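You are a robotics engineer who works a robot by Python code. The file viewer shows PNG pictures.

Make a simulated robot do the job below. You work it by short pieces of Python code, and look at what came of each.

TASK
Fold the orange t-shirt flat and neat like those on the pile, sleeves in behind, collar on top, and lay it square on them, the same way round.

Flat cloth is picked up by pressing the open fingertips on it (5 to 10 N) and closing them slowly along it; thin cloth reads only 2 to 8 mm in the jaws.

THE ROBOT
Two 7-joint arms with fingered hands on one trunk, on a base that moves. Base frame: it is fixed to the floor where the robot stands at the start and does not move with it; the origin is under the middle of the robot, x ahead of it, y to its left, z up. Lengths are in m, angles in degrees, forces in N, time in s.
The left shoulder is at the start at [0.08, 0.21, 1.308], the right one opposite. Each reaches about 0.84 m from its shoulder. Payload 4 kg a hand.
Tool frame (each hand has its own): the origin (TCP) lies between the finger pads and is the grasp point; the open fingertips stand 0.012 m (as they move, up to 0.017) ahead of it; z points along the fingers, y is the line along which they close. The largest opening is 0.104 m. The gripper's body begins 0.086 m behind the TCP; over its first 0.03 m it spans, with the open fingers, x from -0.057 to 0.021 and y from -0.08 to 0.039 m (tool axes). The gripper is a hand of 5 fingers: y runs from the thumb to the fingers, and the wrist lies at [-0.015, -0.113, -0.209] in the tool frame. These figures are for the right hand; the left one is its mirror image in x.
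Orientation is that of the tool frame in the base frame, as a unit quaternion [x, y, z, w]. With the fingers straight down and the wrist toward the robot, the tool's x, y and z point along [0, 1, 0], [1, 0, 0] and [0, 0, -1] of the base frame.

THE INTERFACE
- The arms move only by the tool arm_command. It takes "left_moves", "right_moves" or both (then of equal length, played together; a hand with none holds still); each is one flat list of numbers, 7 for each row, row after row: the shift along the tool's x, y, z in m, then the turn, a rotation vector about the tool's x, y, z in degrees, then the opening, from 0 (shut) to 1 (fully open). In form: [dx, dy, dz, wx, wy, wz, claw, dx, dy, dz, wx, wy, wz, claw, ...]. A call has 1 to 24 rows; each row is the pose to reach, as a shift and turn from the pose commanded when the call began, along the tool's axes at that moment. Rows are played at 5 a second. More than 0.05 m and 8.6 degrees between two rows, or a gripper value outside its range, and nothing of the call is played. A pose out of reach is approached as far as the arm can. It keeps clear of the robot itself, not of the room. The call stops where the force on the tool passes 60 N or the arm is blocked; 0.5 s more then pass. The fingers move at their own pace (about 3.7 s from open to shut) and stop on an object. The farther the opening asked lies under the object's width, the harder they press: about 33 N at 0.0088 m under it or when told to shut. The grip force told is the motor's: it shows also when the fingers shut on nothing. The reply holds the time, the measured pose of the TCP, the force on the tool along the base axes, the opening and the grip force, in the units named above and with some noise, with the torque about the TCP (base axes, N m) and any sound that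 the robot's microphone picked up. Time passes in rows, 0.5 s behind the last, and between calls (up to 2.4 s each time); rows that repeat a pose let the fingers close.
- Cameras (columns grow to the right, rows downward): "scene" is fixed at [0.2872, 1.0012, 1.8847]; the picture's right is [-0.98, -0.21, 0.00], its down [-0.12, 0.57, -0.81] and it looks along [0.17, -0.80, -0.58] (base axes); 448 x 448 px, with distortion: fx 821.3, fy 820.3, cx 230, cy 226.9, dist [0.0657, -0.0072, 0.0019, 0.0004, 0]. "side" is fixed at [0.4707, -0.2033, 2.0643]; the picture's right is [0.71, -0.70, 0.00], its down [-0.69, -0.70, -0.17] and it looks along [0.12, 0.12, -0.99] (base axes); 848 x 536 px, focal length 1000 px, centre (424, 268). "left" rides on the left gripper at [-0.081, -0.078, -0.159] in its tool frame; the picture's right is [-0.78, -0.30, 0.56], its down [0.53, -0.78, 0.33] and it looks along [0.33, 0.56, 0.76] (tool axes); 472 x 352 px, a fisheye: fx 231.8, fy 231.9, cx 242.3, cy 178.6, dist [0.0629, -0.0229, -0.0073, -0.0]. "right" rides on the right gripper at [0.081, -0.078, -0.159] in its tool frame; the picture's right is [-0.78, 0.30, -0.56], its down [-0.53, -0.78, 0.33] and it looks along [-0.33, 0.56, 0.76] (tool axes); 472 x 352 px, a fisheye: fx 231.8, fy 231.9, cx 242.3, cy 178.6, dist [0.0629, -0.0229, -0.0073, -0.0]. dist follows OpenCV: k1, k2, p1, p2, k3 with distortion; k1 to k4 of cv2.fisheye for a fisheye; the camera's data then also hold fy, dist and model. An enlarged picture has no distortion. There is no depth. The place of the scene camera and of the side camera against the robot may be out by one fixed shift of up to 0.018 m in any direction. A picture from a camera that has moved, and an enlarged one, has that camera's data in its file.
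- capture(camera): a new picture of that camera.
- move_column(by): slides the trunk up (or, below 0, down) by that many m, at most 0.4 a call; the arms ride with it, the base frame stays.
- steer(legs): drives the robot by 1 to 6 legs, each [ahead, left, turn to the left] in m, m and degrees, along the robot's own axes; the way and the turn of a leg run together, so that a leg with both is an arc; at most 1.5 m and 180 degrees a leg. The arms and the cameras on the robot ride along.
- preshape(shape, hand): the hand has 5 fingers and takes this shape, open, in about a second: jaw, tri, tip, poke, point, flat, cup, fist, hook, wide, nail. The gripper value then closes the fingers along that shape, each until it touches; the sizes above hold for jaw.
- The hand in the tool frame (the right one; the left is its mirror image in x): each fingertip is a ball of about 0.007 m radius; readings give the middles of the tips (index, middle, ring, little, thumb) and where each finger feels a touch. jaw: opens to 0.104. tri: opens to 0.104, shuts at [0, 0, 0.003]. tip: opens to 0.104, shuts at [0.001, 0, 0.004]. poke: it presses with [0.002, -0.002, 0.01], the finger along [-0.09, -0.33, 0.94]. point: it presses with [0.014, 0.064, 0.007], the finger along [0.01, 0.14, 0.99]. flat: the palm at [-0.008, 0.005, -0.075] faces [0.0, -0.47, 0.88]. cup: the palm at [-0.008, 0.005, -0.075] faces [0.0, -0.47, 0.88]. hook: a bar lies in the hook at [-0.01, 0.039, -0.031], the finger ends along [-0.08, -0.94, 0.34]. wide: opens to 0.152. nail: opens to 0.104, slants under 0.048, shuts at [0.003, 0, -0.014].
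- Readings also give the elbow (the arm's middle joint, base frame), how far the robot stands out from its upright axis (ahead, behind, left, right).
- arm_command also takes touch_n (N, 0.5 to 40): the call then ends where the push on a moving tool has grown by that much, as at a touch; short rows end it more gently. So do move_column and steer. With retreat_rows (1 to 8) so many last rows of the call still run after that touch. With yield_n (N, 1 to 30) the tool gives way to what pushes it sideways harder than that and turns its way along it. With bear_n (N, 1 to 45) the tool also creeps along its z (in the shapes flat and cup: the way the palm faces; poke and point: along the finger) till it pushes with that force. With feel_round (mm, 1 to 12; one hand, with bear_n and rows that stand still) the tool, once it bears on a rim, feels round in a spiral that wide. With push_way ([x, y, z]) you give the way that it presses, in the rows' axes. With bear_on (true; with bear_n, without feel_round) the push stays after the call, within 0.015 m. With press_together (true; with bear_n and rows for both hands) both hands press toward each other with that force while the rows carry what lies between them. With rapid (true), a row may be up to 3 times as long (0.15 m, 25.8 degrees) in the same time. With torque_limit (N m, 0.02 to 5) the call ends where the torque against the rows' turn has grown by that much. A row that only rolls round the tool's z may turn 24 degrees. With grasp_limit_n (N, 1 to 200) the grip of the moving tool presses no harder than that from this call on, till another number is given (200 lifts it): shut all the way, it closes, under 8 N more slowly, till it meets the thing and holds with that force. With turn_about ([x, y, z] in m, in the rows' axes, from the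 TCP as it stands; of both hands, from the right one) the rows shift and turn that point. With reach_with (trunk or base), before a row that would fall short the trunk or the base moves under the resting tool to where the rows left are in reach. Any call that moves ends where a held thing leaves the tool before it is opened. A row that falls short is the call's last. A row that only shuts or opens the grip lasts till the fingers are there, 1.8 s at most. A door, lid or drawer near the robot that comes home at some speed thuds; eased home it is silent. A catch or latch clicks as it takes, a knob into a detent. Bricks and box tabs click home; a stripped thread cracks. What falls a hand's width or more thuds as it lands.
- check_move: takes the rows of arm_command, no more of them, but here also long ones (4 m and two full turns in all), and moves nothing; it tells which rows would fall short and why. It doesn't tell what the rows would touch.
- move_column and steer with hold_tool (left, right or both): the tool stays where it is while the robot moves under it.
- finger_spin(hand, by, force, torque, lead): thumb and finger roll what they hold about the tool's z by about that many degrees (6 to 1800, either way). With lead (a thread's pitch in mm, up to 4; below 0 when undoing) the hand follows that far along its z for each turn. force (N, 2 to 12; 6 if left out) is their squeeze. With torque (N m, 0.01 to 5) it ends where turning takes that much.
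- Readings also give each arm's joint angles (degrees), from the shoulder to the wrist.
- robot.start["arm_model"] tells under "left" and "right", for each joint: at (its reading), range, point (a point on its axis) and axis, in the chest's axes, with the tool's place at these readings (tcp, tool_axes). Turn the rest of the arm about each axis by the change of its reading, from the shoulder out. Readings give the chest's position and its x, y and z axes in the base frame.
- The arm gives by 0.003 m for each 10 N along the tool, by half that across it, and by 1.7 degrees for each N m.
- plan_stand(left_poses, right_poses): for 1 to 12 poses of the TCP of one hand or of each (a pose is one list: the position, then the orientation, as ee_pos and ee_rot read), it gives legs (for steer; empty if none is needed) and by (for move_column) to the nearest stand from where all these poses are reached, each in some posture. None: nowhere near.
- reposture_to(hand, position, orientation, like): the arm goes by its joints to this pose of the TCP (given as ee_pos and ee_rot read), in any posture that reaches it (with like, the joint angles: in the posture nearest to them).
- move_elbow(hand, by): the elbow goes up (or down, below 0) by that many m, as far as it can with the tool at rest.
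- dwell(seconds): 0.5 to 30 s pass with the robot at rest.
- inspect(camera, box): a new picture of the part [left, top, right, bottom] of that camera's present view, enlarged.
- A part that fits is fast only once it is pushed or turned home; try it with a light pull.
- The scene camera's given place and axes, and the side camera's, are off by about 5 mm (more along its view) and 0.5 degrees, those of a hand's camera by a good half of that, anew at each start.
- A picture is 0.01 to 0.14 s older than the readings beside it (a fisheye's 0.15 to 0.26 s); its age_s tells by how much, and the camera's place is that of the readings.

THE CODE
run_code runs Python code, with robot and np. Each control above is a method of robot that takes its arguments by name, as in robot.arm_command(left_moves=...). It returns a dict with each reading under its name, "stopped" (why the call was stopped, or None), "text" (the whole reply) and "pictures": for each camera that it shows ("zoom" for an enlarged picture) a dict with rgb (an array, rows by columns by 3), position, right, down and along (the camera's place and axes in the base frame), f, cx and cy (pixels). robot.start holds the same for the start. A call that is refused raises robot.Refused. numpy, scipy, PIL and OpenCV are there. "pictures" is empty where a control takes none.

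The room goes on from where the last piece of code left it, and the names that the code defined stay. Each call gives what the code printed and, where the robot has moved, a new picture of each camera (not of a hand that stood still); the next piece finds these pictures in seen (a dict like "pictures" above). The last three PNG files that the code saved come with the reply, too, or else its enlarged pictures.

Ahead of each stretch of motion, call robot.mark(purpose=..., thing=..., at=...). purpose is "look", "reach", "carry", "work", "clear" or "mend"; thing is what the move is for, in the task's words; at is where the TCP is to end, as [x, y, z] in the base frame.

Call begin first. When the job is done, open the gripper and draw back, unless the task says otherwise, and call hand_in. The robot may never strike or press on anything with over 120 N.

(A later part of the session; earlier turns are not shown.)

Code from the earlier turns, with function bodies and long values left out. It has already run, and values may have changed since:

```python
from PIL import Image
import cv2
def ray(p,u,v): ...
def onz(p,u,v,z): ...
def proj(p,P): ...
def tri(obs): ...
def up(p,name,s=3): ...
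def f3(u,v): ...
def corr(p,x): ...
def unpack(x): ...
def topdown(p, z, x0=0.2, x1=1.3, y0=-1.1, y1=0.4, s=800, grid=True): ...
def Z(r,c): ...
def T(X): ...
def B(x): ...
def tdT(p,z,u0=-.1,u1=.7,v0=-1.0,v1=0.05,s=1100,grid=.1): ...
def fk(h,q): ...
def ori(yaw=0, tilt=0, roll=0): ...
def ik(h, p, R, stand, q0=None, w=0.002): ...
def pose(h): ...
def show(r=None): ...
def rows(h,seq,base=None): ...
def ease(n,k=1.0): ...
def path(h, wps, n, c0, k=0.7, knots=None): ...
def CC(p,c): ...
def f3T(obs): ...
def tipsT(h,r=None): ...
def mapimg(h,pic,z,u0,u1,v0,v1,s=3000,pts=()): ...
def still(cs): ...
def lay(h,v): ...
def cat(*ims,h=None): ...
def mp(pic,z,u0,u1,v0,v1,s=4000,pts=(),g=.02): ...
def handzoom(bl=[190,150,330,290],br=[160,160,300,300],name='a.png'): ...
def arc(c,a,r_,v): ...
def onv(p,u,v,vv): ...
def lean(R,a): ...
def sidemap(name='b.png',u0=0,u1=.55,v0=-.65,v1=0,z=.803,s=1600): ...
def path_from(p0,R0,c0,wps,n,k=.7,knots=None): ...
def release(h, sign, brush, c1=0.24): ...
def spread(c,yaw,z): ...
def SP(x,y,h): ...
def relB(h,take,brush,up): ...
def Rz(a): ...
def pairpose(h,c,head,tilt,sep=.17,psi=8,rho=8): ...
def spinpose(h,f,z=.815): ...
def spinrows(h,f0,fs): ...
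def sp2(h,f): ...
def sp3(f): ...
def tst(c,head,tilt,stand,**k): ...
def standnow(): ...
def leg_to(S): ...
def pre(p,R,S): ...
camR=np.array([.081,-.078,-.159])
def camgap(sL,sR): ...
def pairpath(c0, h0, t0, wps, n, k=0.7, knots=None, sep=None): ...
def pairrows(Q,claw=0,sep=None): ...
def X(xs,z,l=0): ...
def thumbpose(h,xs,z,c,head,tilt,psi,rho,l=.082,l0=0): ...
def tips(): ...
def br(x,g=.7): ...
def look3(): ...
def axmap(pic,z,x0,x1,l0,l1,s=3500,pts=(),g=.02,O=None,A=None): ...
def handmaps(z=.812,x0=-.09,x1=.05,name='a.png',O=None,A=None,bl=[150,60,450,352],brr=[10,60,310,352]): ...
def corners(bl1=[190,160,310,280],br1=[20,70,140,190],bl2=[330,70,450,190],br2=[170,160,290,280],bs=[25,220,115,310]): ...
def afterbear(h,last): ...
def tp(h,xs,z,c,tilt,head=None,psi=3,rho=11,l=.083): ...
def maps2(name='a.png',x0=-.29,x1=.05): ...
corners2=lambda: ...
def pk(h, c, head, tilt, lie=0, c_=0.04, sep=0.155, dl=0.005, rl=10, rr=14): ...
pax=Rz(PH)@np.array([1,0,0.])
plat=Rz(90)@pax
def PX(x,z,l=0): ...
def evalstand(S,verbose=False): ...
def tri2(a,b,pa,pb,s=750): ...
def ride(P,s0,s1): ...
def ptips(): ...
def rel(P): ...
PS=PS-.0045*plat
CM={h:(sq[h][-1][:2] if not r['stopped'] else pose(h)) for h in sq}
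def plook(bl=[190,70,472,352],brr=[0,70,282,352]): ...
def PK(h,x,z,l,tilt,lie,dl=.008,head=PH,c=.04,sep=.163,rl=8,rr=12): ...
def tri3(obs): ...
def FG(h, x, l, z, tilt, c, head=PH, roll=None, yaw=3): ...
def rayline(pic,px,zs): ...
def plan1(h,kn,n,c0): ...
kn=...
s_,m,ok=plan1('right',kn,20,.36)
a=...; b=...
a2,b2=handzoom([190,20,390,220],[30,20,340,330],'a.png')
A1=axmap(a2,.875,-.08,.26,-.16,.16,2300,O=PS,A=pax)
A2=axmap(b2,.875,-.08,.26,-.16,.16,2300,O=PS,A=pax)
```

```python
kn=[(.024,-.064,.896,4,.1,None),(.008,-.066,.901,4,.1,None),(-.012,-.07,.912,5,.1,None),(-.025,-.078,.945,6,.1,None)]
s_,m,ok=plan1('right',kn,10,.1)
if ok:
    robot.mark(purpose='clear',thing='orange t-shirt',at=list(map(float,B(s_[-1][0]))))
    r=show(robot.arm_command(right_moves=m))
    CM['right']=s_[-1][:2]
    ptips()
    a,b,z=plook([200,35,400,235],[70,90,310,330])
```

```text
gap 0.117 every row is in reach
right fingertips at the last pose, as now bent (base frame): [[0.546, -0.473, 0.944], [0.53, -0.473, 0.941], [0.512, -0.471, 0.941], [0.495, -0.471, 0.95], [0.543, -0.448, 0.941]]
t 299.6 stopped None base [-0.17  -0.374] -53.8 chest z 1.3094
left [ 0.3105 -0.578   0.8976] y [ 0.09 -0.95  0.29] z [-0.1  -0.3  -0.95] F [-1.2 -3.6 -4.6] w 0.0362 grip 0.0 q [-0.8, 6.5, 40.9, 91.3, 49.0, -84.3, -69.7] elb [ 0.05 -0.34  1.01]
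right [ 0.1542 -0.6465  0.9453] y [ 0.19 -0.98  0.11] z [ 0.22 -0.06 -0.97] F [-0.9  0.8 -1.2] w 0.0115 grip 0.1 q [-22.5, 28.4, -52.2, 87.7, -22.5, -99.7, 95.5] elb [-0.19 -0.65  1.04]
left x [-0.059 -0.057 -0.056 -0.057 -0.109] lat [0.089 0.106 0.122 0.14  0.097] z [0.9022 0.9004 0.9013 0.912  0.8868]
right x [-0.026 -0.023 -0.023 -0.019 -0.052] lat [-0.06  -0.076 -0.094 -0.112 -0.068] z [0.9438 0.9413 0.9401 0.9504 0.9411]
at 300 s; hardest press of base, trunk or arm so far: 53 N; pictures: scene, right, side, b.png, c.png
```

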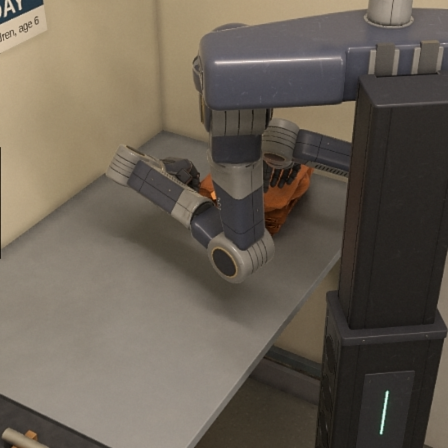

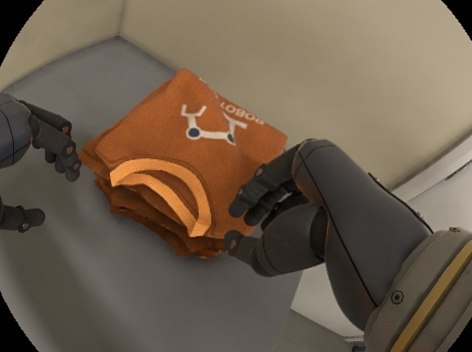

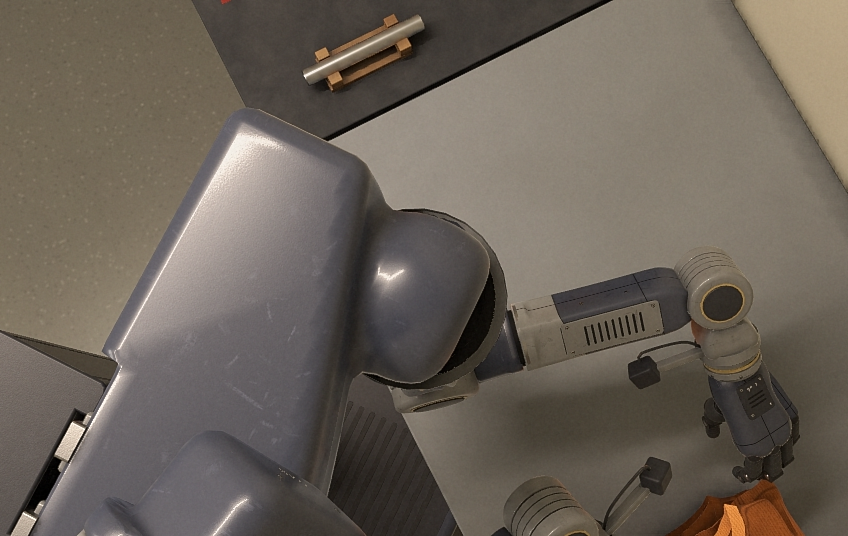

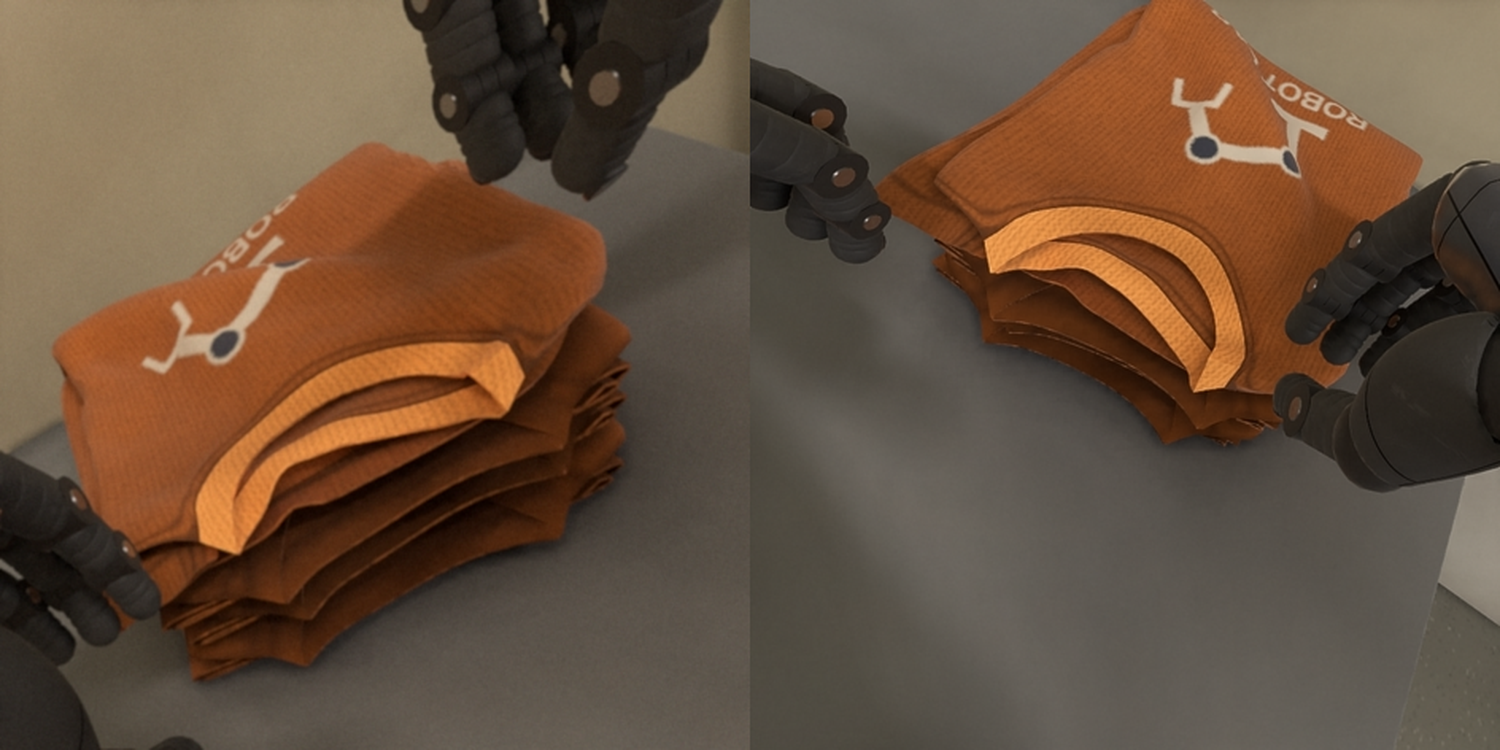

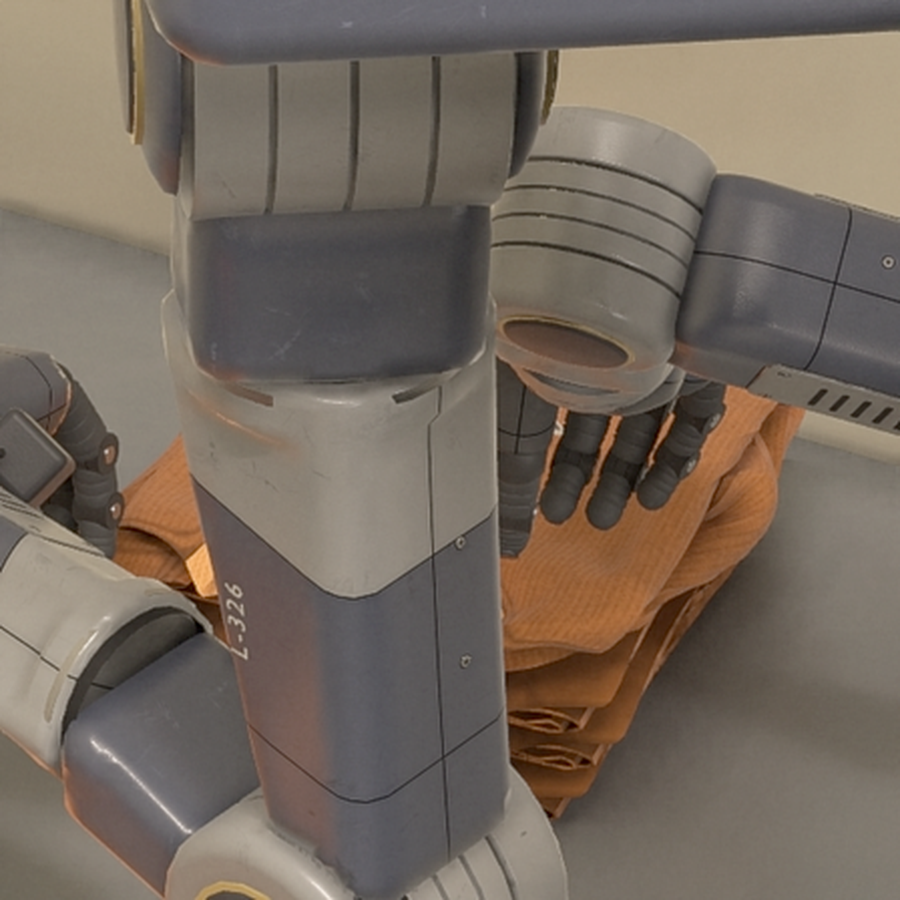

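```python
a2,b2=handzoom([200,60,380,240],[70,55,300,285],'a.png')
A1=axmap(a2,.88,-.08,.26,-.16,.16,2300,O=PS,A=pax);A2=axmap(b2,.88,-.08,.26,-.16,.16,2300,O=PS,A=pax)
Image.fromarray(br(np.hstack([A1,A2]))).save('b.png')
for nm,pa,pb in [('collar tipL',(238,554),(992,273)),('collar tipR',(506,414),(1194,392)),('dot1',(225,344),(1204,147)),('grip tip',(144,361),(1178,80)),('grip tip2',(175,303),(1228,85)),('dot2',(290,263),(1292,160)),('T right',(279,238),(1326,134)),('R letter',(294,197),(1365,123)),('far R',(372,143),(1422,160)),('hem L',(125,625),(880,205))]:
    P,res=tri2(a,b,pa,pb);print(nm,rel(P),res)
```

```text
collar tipL [-0.038  0.059  0.877] [0.001, 0.001]
collar tipR [-0.039 -0.04   0.87 ] [0.0028, 0.0028]
dot1 [0.083 0.019 0.886] [0.0007, 0.0007]
grip tip [0.124 0.057 0.884] [0.0006, 0.0006]
grip tip2 [0.126 0.028 0.899] [0.0007, 0.0007]
dot2 [ 0.109 -0.028  0.889] [0.0009, 0.0009]
T right [ 0.158 -0.039  0.883] [0.0014, 0.0014]
R letter [ 0.187 -0.061  0.886] [0.0003, 0.0003]
far R [ 0.189 -0.11   0.884] [0.001, 0.001]
hem L [-0.034  0.111  0.875] [0.0015, 0.0015]
at 300 s; hardest press of base, trunk or arm so far: 53 N; pictures: a.png, b.png
```

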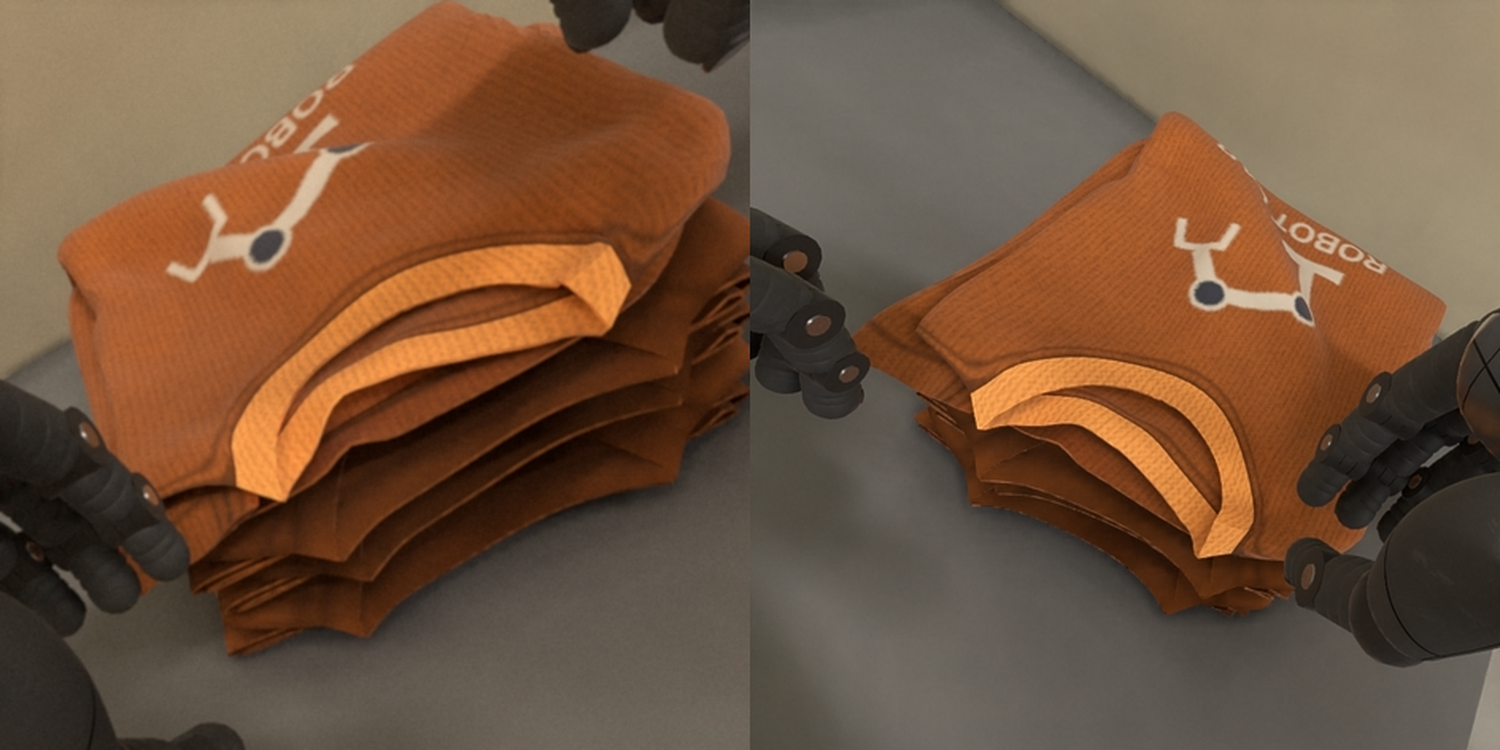

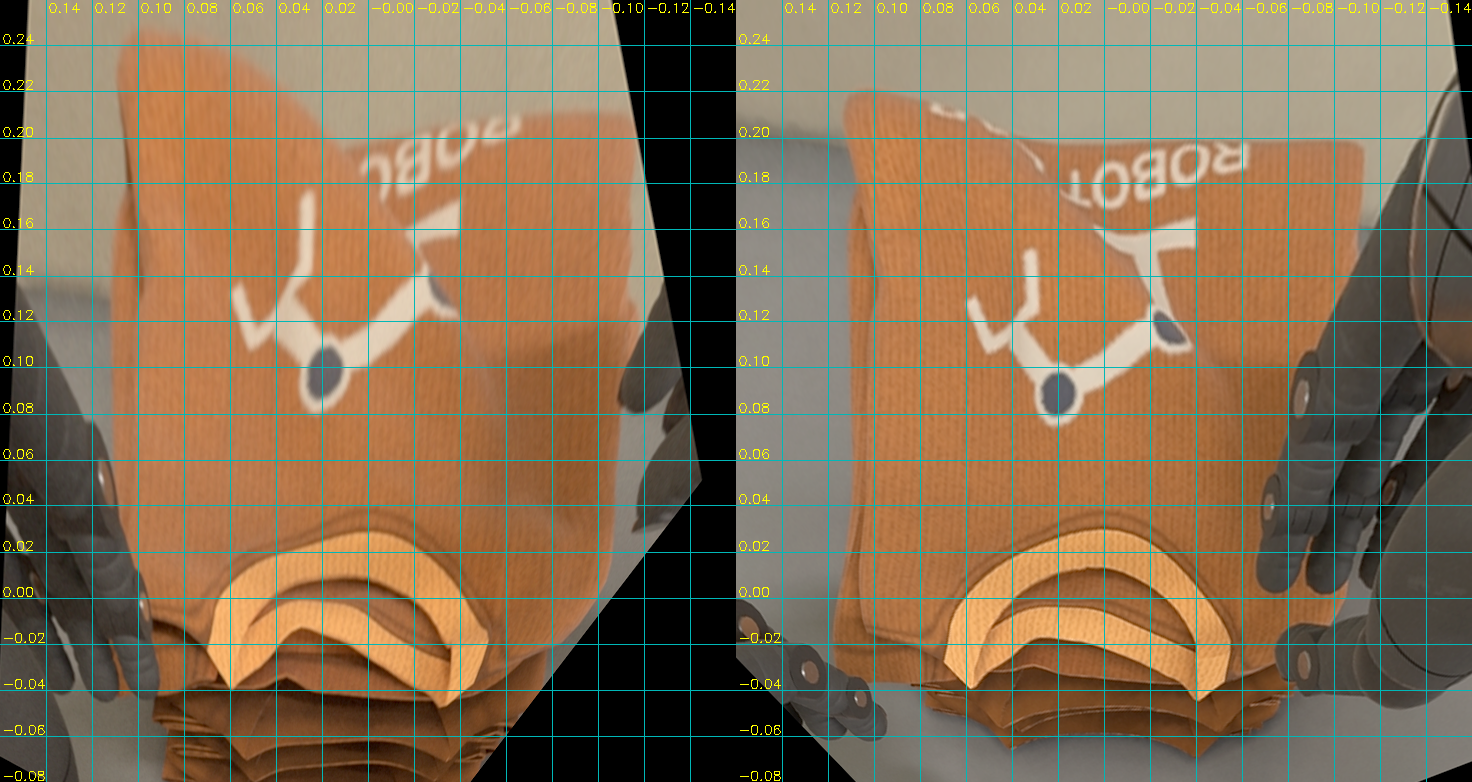

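```python
for nm,pa,pb in [('far L top',(63,245),(1172,113)),('far L notch',(78,285),(1142,150)),('side L',(96,318),(1125,177)),('grip2',(208,197),(1235,226)),('grip base',(220,240),(1203,247)),('B letter',(275,128),(1330,240)),('O letter',(308,105),(1352,254)),('T bar',(300,148),(1318,272))]:
    P,res=tri2(a2,b2,pa,pb);print(nm,rel(P),res)
a3,b3=handzoom([205,85,315,195],[140,55,270,185],'a.png')
# plane-sweep height map from the two hand cameras
def gray(im): 
    g=cv2.cvtColor(im,cv2.COLOR_RGB2GRAY).astype(np.float32);return g
def rawmap(pic,z,x0,x1,l0,l1,s):
    xs=x1-np.arange(int((x1-x0)*s))/s;ls=l1-np.arange(int((l1-l0)*s))/s
    P=PS[None,None]+xs[:,None,None]*pax+ls[None,:,None]*plat;P[...,2]=z
    uv=np.asarray(proj(pic,B(P.reshape(-1,3))));uv=uv.T if uv.shape[0]==2 else uv
    return cv2.remap(pic['rgb'],uv[:,0].reshape(P.shape[:2]).astype(np.float32),uv[:,1].reshape(P.shape[:2]).astype(np.float32),cv2.INTER_CUBIC)
```

```text
far L top [0.185 0.098 0.899] [0.0012, 0.0012]
far L notch [0.151 0.098 0.89 ] [0.0002, 0.0002]
side L [0.137 0.098 0.878] [0.0, 0.0]
grip2 [0.125 0.028 0.899] [0.0005, 0.0005]
grip base [0.105 0.034 0.89 ] [0.0011, 0.0011]
B letter [ 0.187 -0.02   0.883] [0.0021, 0.0021]
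O letter [ 0.185 -0.037  0.883] [0.0017, 0.0017]
T bar [ 0.157 -0.022  0.879] [0.0034, 0.0034]
at 300 s; hardest press of base, trunk or arm so far: 53 N; pictures: a.png
```

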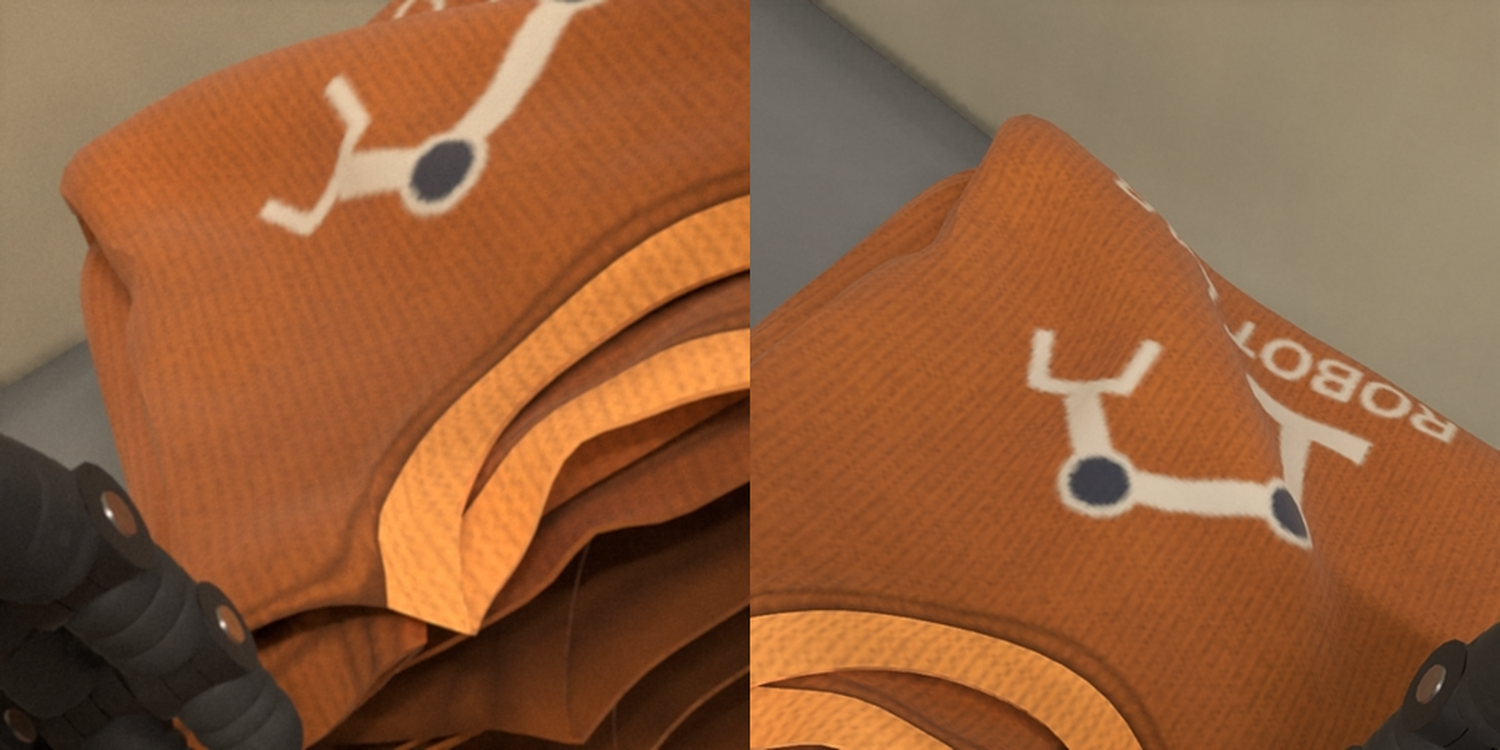

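```python
print(robot.start['arm_model']['right']['range'])
kw={'head':-102}
kn=[(.06,-.03,.95,-2,.55,{'head':-91}),(.145,.026,.935,-9,.95,{'head':-100}),(.167,.036,.905,-10,1.,kw),(.171,.036,.886,-10,1.,kw),(.178,.034,.884,-10,1.,kw),(.186,.031,.884,-10,1.,kw)]
def plan2(h,kn,n,c0,knots=None,k=.7):
    tg=[FG(h,x,l,z,t,c,**(kw if kw else {}))+(c,) for x,l,z,t,c,kw in kn]
    s_=path_from(CM[h][0],CM[h][1],c0,tg,n,k=k,knots=knots)
    o='left' if h=='right' else 'right'
    so=[(CM[o][0],CM[o][1],0)]*n
    g=camgap(s_,so) if h=='left' else camgap(so,s_)
    m=rows(h,s_,base=CM[h])
    ck=robot.check_move(**{h+'_moves':m})['text']
    print('gap',min(g),ck[:420])
    return s_,m,ck.startswith('every') and min(g)>.06
s_,m,ok=plan2('right',kn,24,.1,knots=[0,.28,.56,.70,.80,.88,1.])
for p,R,c in s_: print([tuple(float(v) for v in rel(p+R@np.array(q))) for q in ([.006,.007+.052*c,.004],[-.011,.007+.052*c,.004],[-.028,.008+.052*c,0],[0,-.008-.052*c,.003],camR)],round(c,2))
```

```text
[[-107.0, 107.0], [-66.0, 124.0], [-147.0, 147.0], [2.0, 147.0], [-164.0, 164.0], [-115.0, 115.0], [-172.0, 172.0]]
gap 0.128 every row is in reach
right fingertips at the last pose, as now bent (base frame): [[0.64, -0.664, 0.892], [0.625, -0.657, 0.888], [0.609, -0.649, 0.887], [0.591, -0.646, 0.896], [0.645, -0.639, 0.896]]
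[(-0.021, -0.059, 0.949), (-0.02, -0.075, 0.946), (-0.019, -0.093, 0.946), (-0.049, -0.066, 0.946), (-0.131, -0.023, 1.115)] 0.13
[(-0.014, -0.055, 0.95), (-0.013, -0.072, 0.947), (-0.012, -0.089, 0.947), (-0.046, -0.062, 0.947), (-0.123, -0.018, 1.117)] 0.16
[(-0.005, -0.05, 0.952), (-0.005, -0.067, 0.948), (-0.004, -0.084, 0.949), (-0.042, -0.057, 0.949), (-0.114, -0.012, 1.119)] 0.21
[(0.005, -0.045, 0.953), (0.005, -0.061, 0.949), (0.006, -0.079, 0.95), (-0.037, -0.051, 0.95), (-0.102, -0.005, 1.122)] 0.26
[(0.018, -0.038, 0.954), (0.017, -0.055, 0.95), (0.018, -0.072, 0.951), (-0.031, -0.043, 0.952), (-0.089, 0.004, 1.125)] 0.33
[(0.031, -0.03, 0.954), (0.031, -0.047, 0.951), (0.031, -0.065, 0.951), (-0.025, -0.034, 0.953), (-0.074, 0.014, 1.128)] 0.4
[(0.046, -0.022, 0.954), (0.045, -0.039, 0.951), (0.045, -0.056, 0.951), (-0.018, -0.023, 0.955), (-0.058, 0.025, 1.131)] 0.47
[(0.062, -0.013, 0.954), (0.06, -0.03, 0.95), (0.06, -0.047, 0.95), (-0.01, -0.012, 0.956), (-0.04, 0.037, 1.133)] 0.55
[(0.079, -0.002, 0.952), (0.077, -0.019, 0.949), (0.076, -0.036, 0.949), (-0.001, 0.002, 0.957), (-0.022, 0.05, 1.134)] 0.63
[(0.098, 0.01, 0.95), (0.095, -0.006, 0.946), (0.093, -0.023, 0.947), (0.01, 0.019, 0.957), (-0.001, 0.066, 1.135)] 0.7
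[(0.116, 0.023, 0.947), (0.113, 0.007, 0.944), (0.11, -0.01, 0.944), (0.021, 0.036, 0.957), (0.019, 0.081, 1.135)] 0.78
[(0.134, 0.034, 0.943), (0.129, 0.018, 0.94), (0.127, 0.001, 0.94), (0.031, 0.052, 0.957), (0.039, 0.095, 1.134)] 0.86
[(0.149, 0.042, 0.939), (0.144, 0.026, 0.935), (0.141, 0.009, 0.935), (0.039, 0.064, 0.956), (0.057, 0.105, 1.133)] 0.94
[(0.16, 0.047, 0.931), (0.155, 0.031, 0.927), (0.151, 0.014, 0.927), (0.048, 0.072, 0.949), (0.069, 0.112, 1.126)] 0.97
[(0.169, 0.051, 0.917), (0.164, 0.035, 0.913), (0.16, 0.018, 0.913), (0.056, 0.078, 0.936), (0.079, 0.117, 1.113)] 0.99
[(0.173, 0.052, 0.905), (0.168, 0.036, 0.901), (0.164, 0.019, 0.901), (0.059, 0.08, 0.925), (0.084, 0.118, 1.101)] 1.0
[(0.175, 0.052, 0.893), (0.17, 0.036, 0.89), (0.166, 0.019, 0.89), (0.061, 0.08, 0.914), (0.086, 0.118, 1.09)] 1.0
[(0.178, 0.051, 0.889), (0.172, 0.036, 0.885), (0.168, 0.019, 0.885), (0.064, 0.08, 0.909), (0.089, 0.118, 1.085)] 1.0
[(0.182, 0.05, 0.888), (0.176, 0.035, 0.884), (0.172, 0.018, 0.884), (0.068, 0.079, 0.908), (0.093, 0.117, 1.084)] 1.0
[(0.185, 0.049, 0.888), (0.179, 0.034, 0.884), (0.175, 0.017, 0.884), (0.071, 0.078, 0.908), (0.096, 0.116, 1.084)] 1.0
[(0.187, 0.048, 0.888), (0.182, 0.033, 0.884), (0.178, 0.016, 0.884), (0.073, 0.077, 0.908), (0.098, 0.115, 1.084)] 1.0
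[(0.189, 0.048, 0.888), (0.184, 0.032, 0.884), (0.18, 0.015, 0.884), (0.075, 0.076, 0.908), (0.1, 0.114, 1.084)] 1.0
[(0.191, 0.047, 0.888), (0.185, 0.031, 0.884), (0.181, 0.014, 0.884), (0.077, 0.075, 0.908), (0.102, 0.114, 1.084)] 1.0
[(0.191, 0.047, 0.888), (0.186, 0.031, 0.884), (0.182, 0.014, 0.884), (0.078, 0.075, 0.908), (0.103, 0.113, 1.084)] 1.0
at 300 s; hardest press of base, trunk or arm so far: 53 N; pictures: scene, side
```

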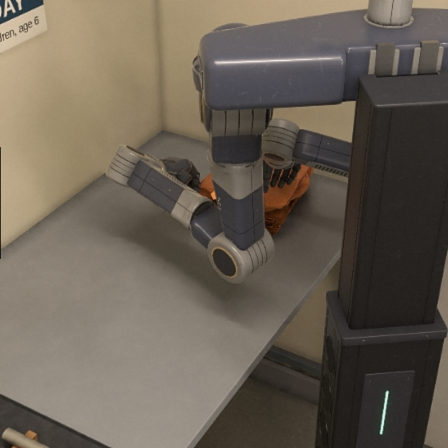

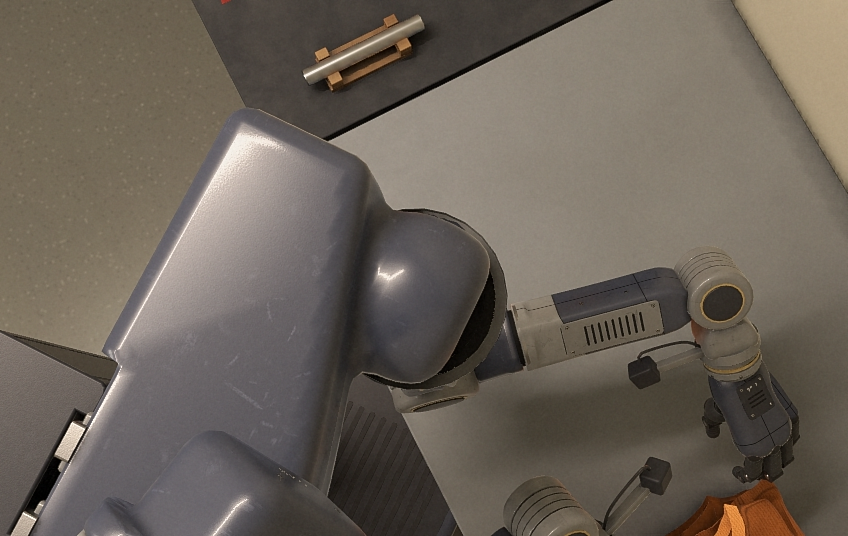

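```python
kn=[(.06,-.03,.95,-2,.5,{'head':-91}),(.145,.024,.935,-8,.8,{'head':-100}),(.166,.033,.905,-9,.8,kw),(.170,.033,.886,-9,.8,kw),(.177,.031,.884,-9,.8,kw),(.185,.028,.884,-9,.8,kw)]
s_,m,ok=plan2('right',kn,23,.1,knots=[0,.28,.56,.70,.80,.88,1.])
if ok:
    robot.mark(purpose='work',thing='orange t-shirt',at=list(map(float,B(s_[-1][0]))))
    r=show(robot.arm_command(right_moves=m))
    CM['right']=s_[-1][:2]
    ptips()
    a,b,z=plook([200,45,400,245],[130,60,420,350])
```

```text
gap 0.128 every row is in reach
right fingertips at the last pose, as now bent (base frame): [[0.632, -0.671, 0.889], [0.617, -0.665, 0.886], [0.602, -0.657, 0.885], [0.584, -0.653, 0.894], [0.638, -0.647, 0.893]]
t 305.1 stopped None base [-0.17  -0.374] -53.8 chest z 1.3093
left [ 0.3105 -0.5779  0.8975] y [ 0.09 -0.95  0.29] z [-0.1  -0.3  -0.95] F [-1.2 -3.6 -4.5] w 0.0362 grip 0.1 q [-0.9, 6.4, 40.9, 91.5, 49.1, -84.3, -69.6] elb [ 0.05 -0.34  1.01]
right [ 0.2981 -0.8096  0.8929] y [-0.15 -0.98 -0.15] z [ 0.23  0.12 -0.97] F [ 0.2  2.6 -1.5] w 0.0822 grip 0.0 q [-36.8, 69.0, -30.7, 3.7, -1.0, -61.7, 101.3] elb [-0.03 -0.65  1.19]
left x [-0.059 -0.057 -0.056 -0.057 -0.109] lat [0.089 0.106 0.122 0.14  0.097] z [0.9021 0.9003 0.9012 0.9119 0.8867]
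right x [0.191 0.185 0.181 0.178 0.096] lat [ 0.045  0.029  0.012 -0.005  0.067] z [0.8831 0.8793 0.8794 0.8906 0.8978]
at 305 s; hardest press of base, trunk or arm so far: 53 N; pictures: scene, right, side, b.png, c.png
```

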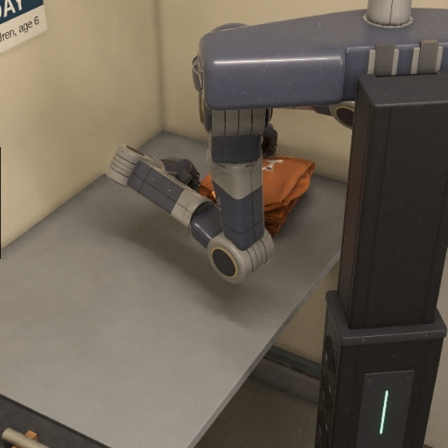

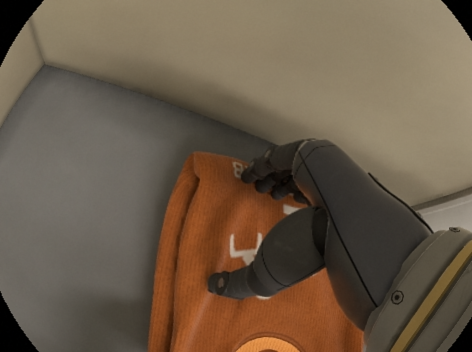

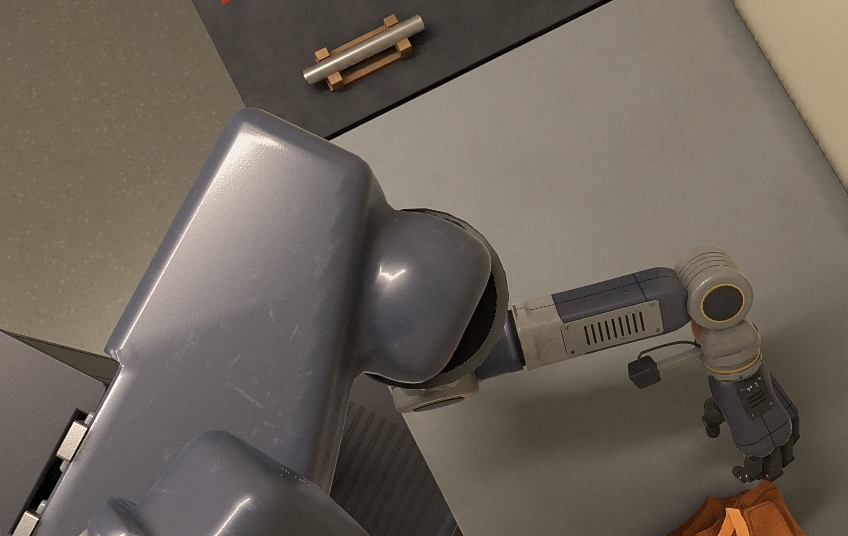

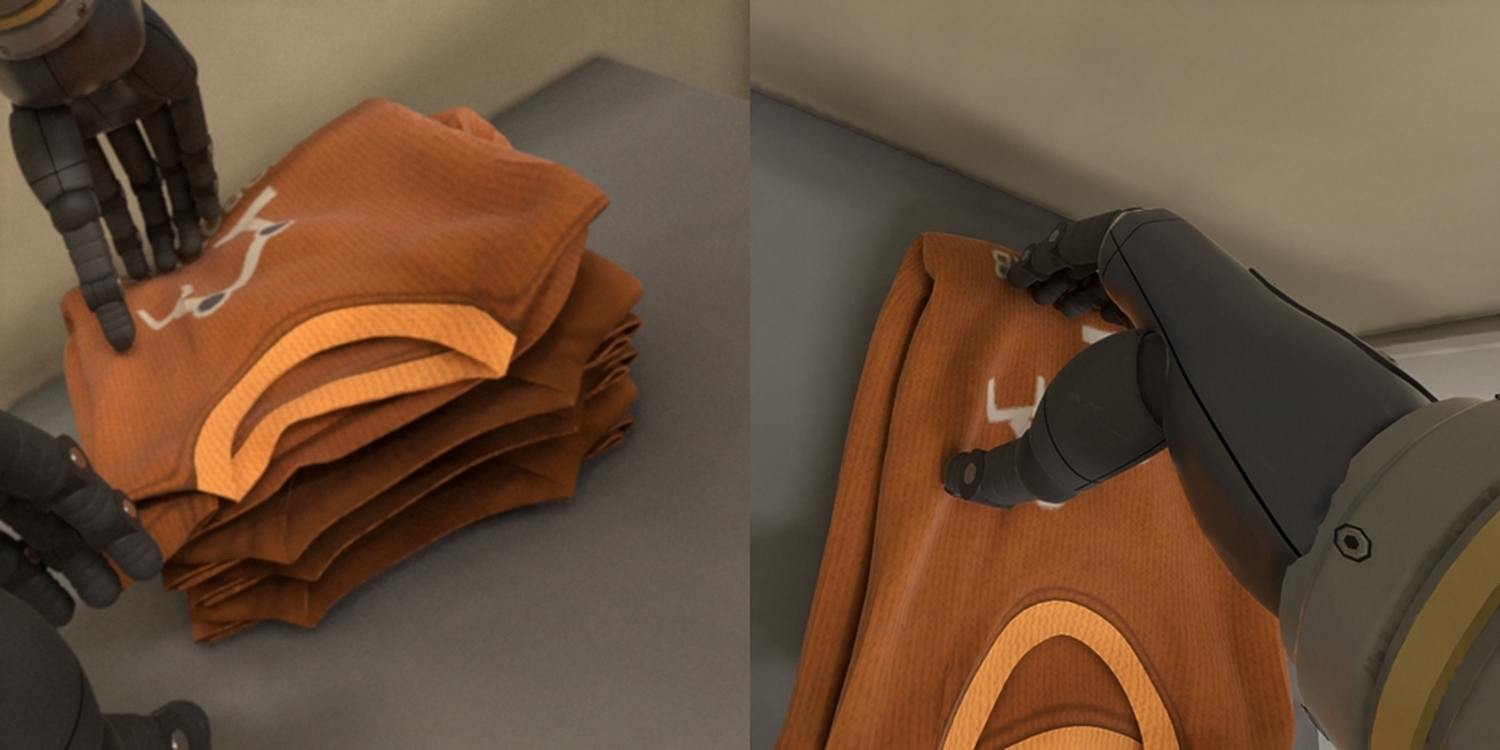

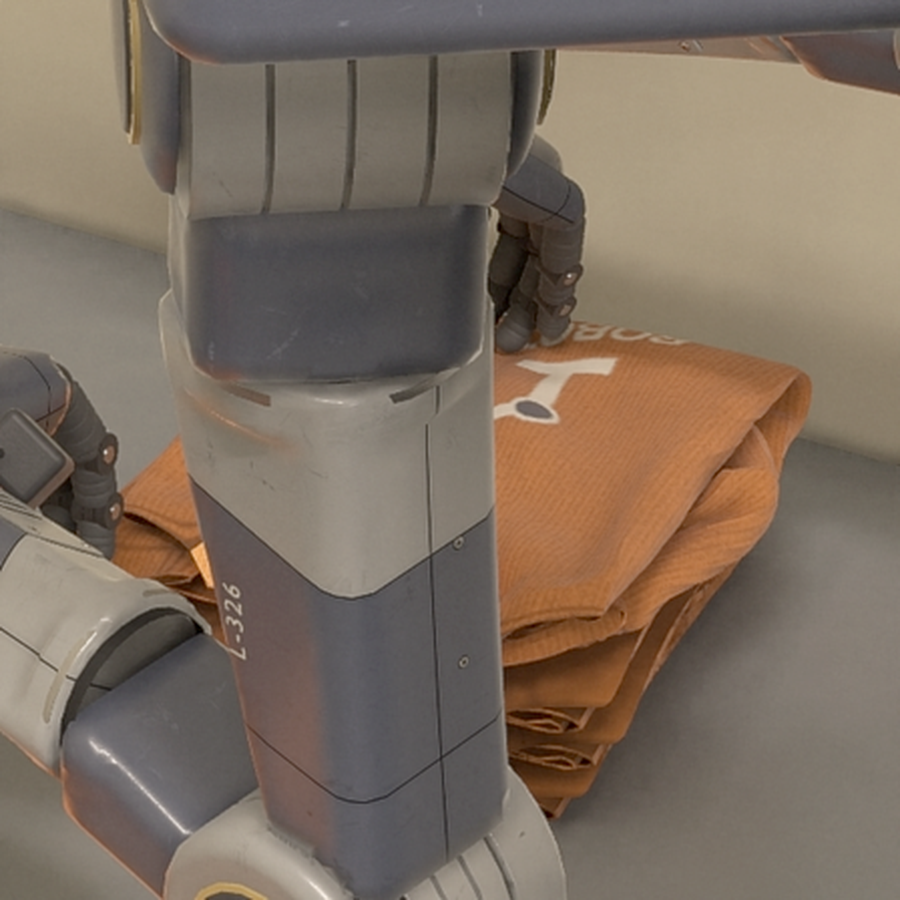

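```python
kn=[(.184,.028,.905,-8,.8,kw),(.165,.02,.945,-5,.85,{'head':-100}),(.07,-.04,.98,3,.95,{'head':-91}),(-.03,-.10,.99,10,1.,{'head':-82})]
s_,m,ok=plan2('right',kn,16,.8,knots=[0,.15,.35,.68,1.])
if ok:
    robot.mark(purpose='clear',thing='orange t-shirt',at=list(map(float,B(s_[-1][0]))))
    r=show(robot.arm_command(right_moves=m))
    CM['right']=s_[-1][:2]
    ptips()
    a,b,z=plook([200,45,400,245],[90,70,290,270])
    A1=axmap(a,.88,-.08,.26,-.16,.16,2300,O=PS,A=pax);A2=axmap(b,.88,-.08,.26,-.16,.16,2300,O=PS,A=pax)
    Image.fromarray(br(np.hstack([A1,A2]))).save('a.png')
```

```text
gap 0.135 every row is in reach
right fingertips at the last pose, as now bent (base frame): [[0.527, -0.454, 0.987], [0.51, -0.453, 0.984], [0.493, -0.452, 0.984], [0.475, -0.448, 0.996], [0.53, -0.358, 0.969]]
t 309.3 stopped None base [-0.17  -0.374] -53.8 chest z 1.3097
left [ 0.3104 -0.5779  0.8976] y [ 0.09 -0.95  0.29] z [-0.1  -0.3  -0.95] F [-0.9 -3.1 -4.5] w 0.0362 grip 0.0 q [-0.8, 6.5, 40.9, 91.3, 49.0, -84.2, -69.7] elb [ 0.05 -0.34  1.01]
right [ 0.1223 -0.5994  0.9806] y [ 0.19 -0.97  0.17] z [ 0.22 -0.13 -0.97] F [-0.9  0.5 -0.8] w 0.1006 grip 0.0 q [-28.2, 29.0, -56.9, 94.9, -26.4, -113.1, 98.4] elb [-0.18 -0.64  1.04]
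left x [-0.059 -0.057 -0.056 -0.057 -0.109] lat [0.089 0.106 0.122 0.14  0.097] z [0.9022 0.9004 0.9013 0.912  0.8868]
right x [-0.033 -0.029 -0.028 -0.032 -0.146] lat [-0.083 -0.1   -0.116 -0.136 -0.095] z [0.9888 0.9853 0.9852 1.0008 0.9683]
at 309 s; hardest press of base, trunk or arm so far: 53 N; pictures: scene, right, side, b.png, c.png, a.png
```

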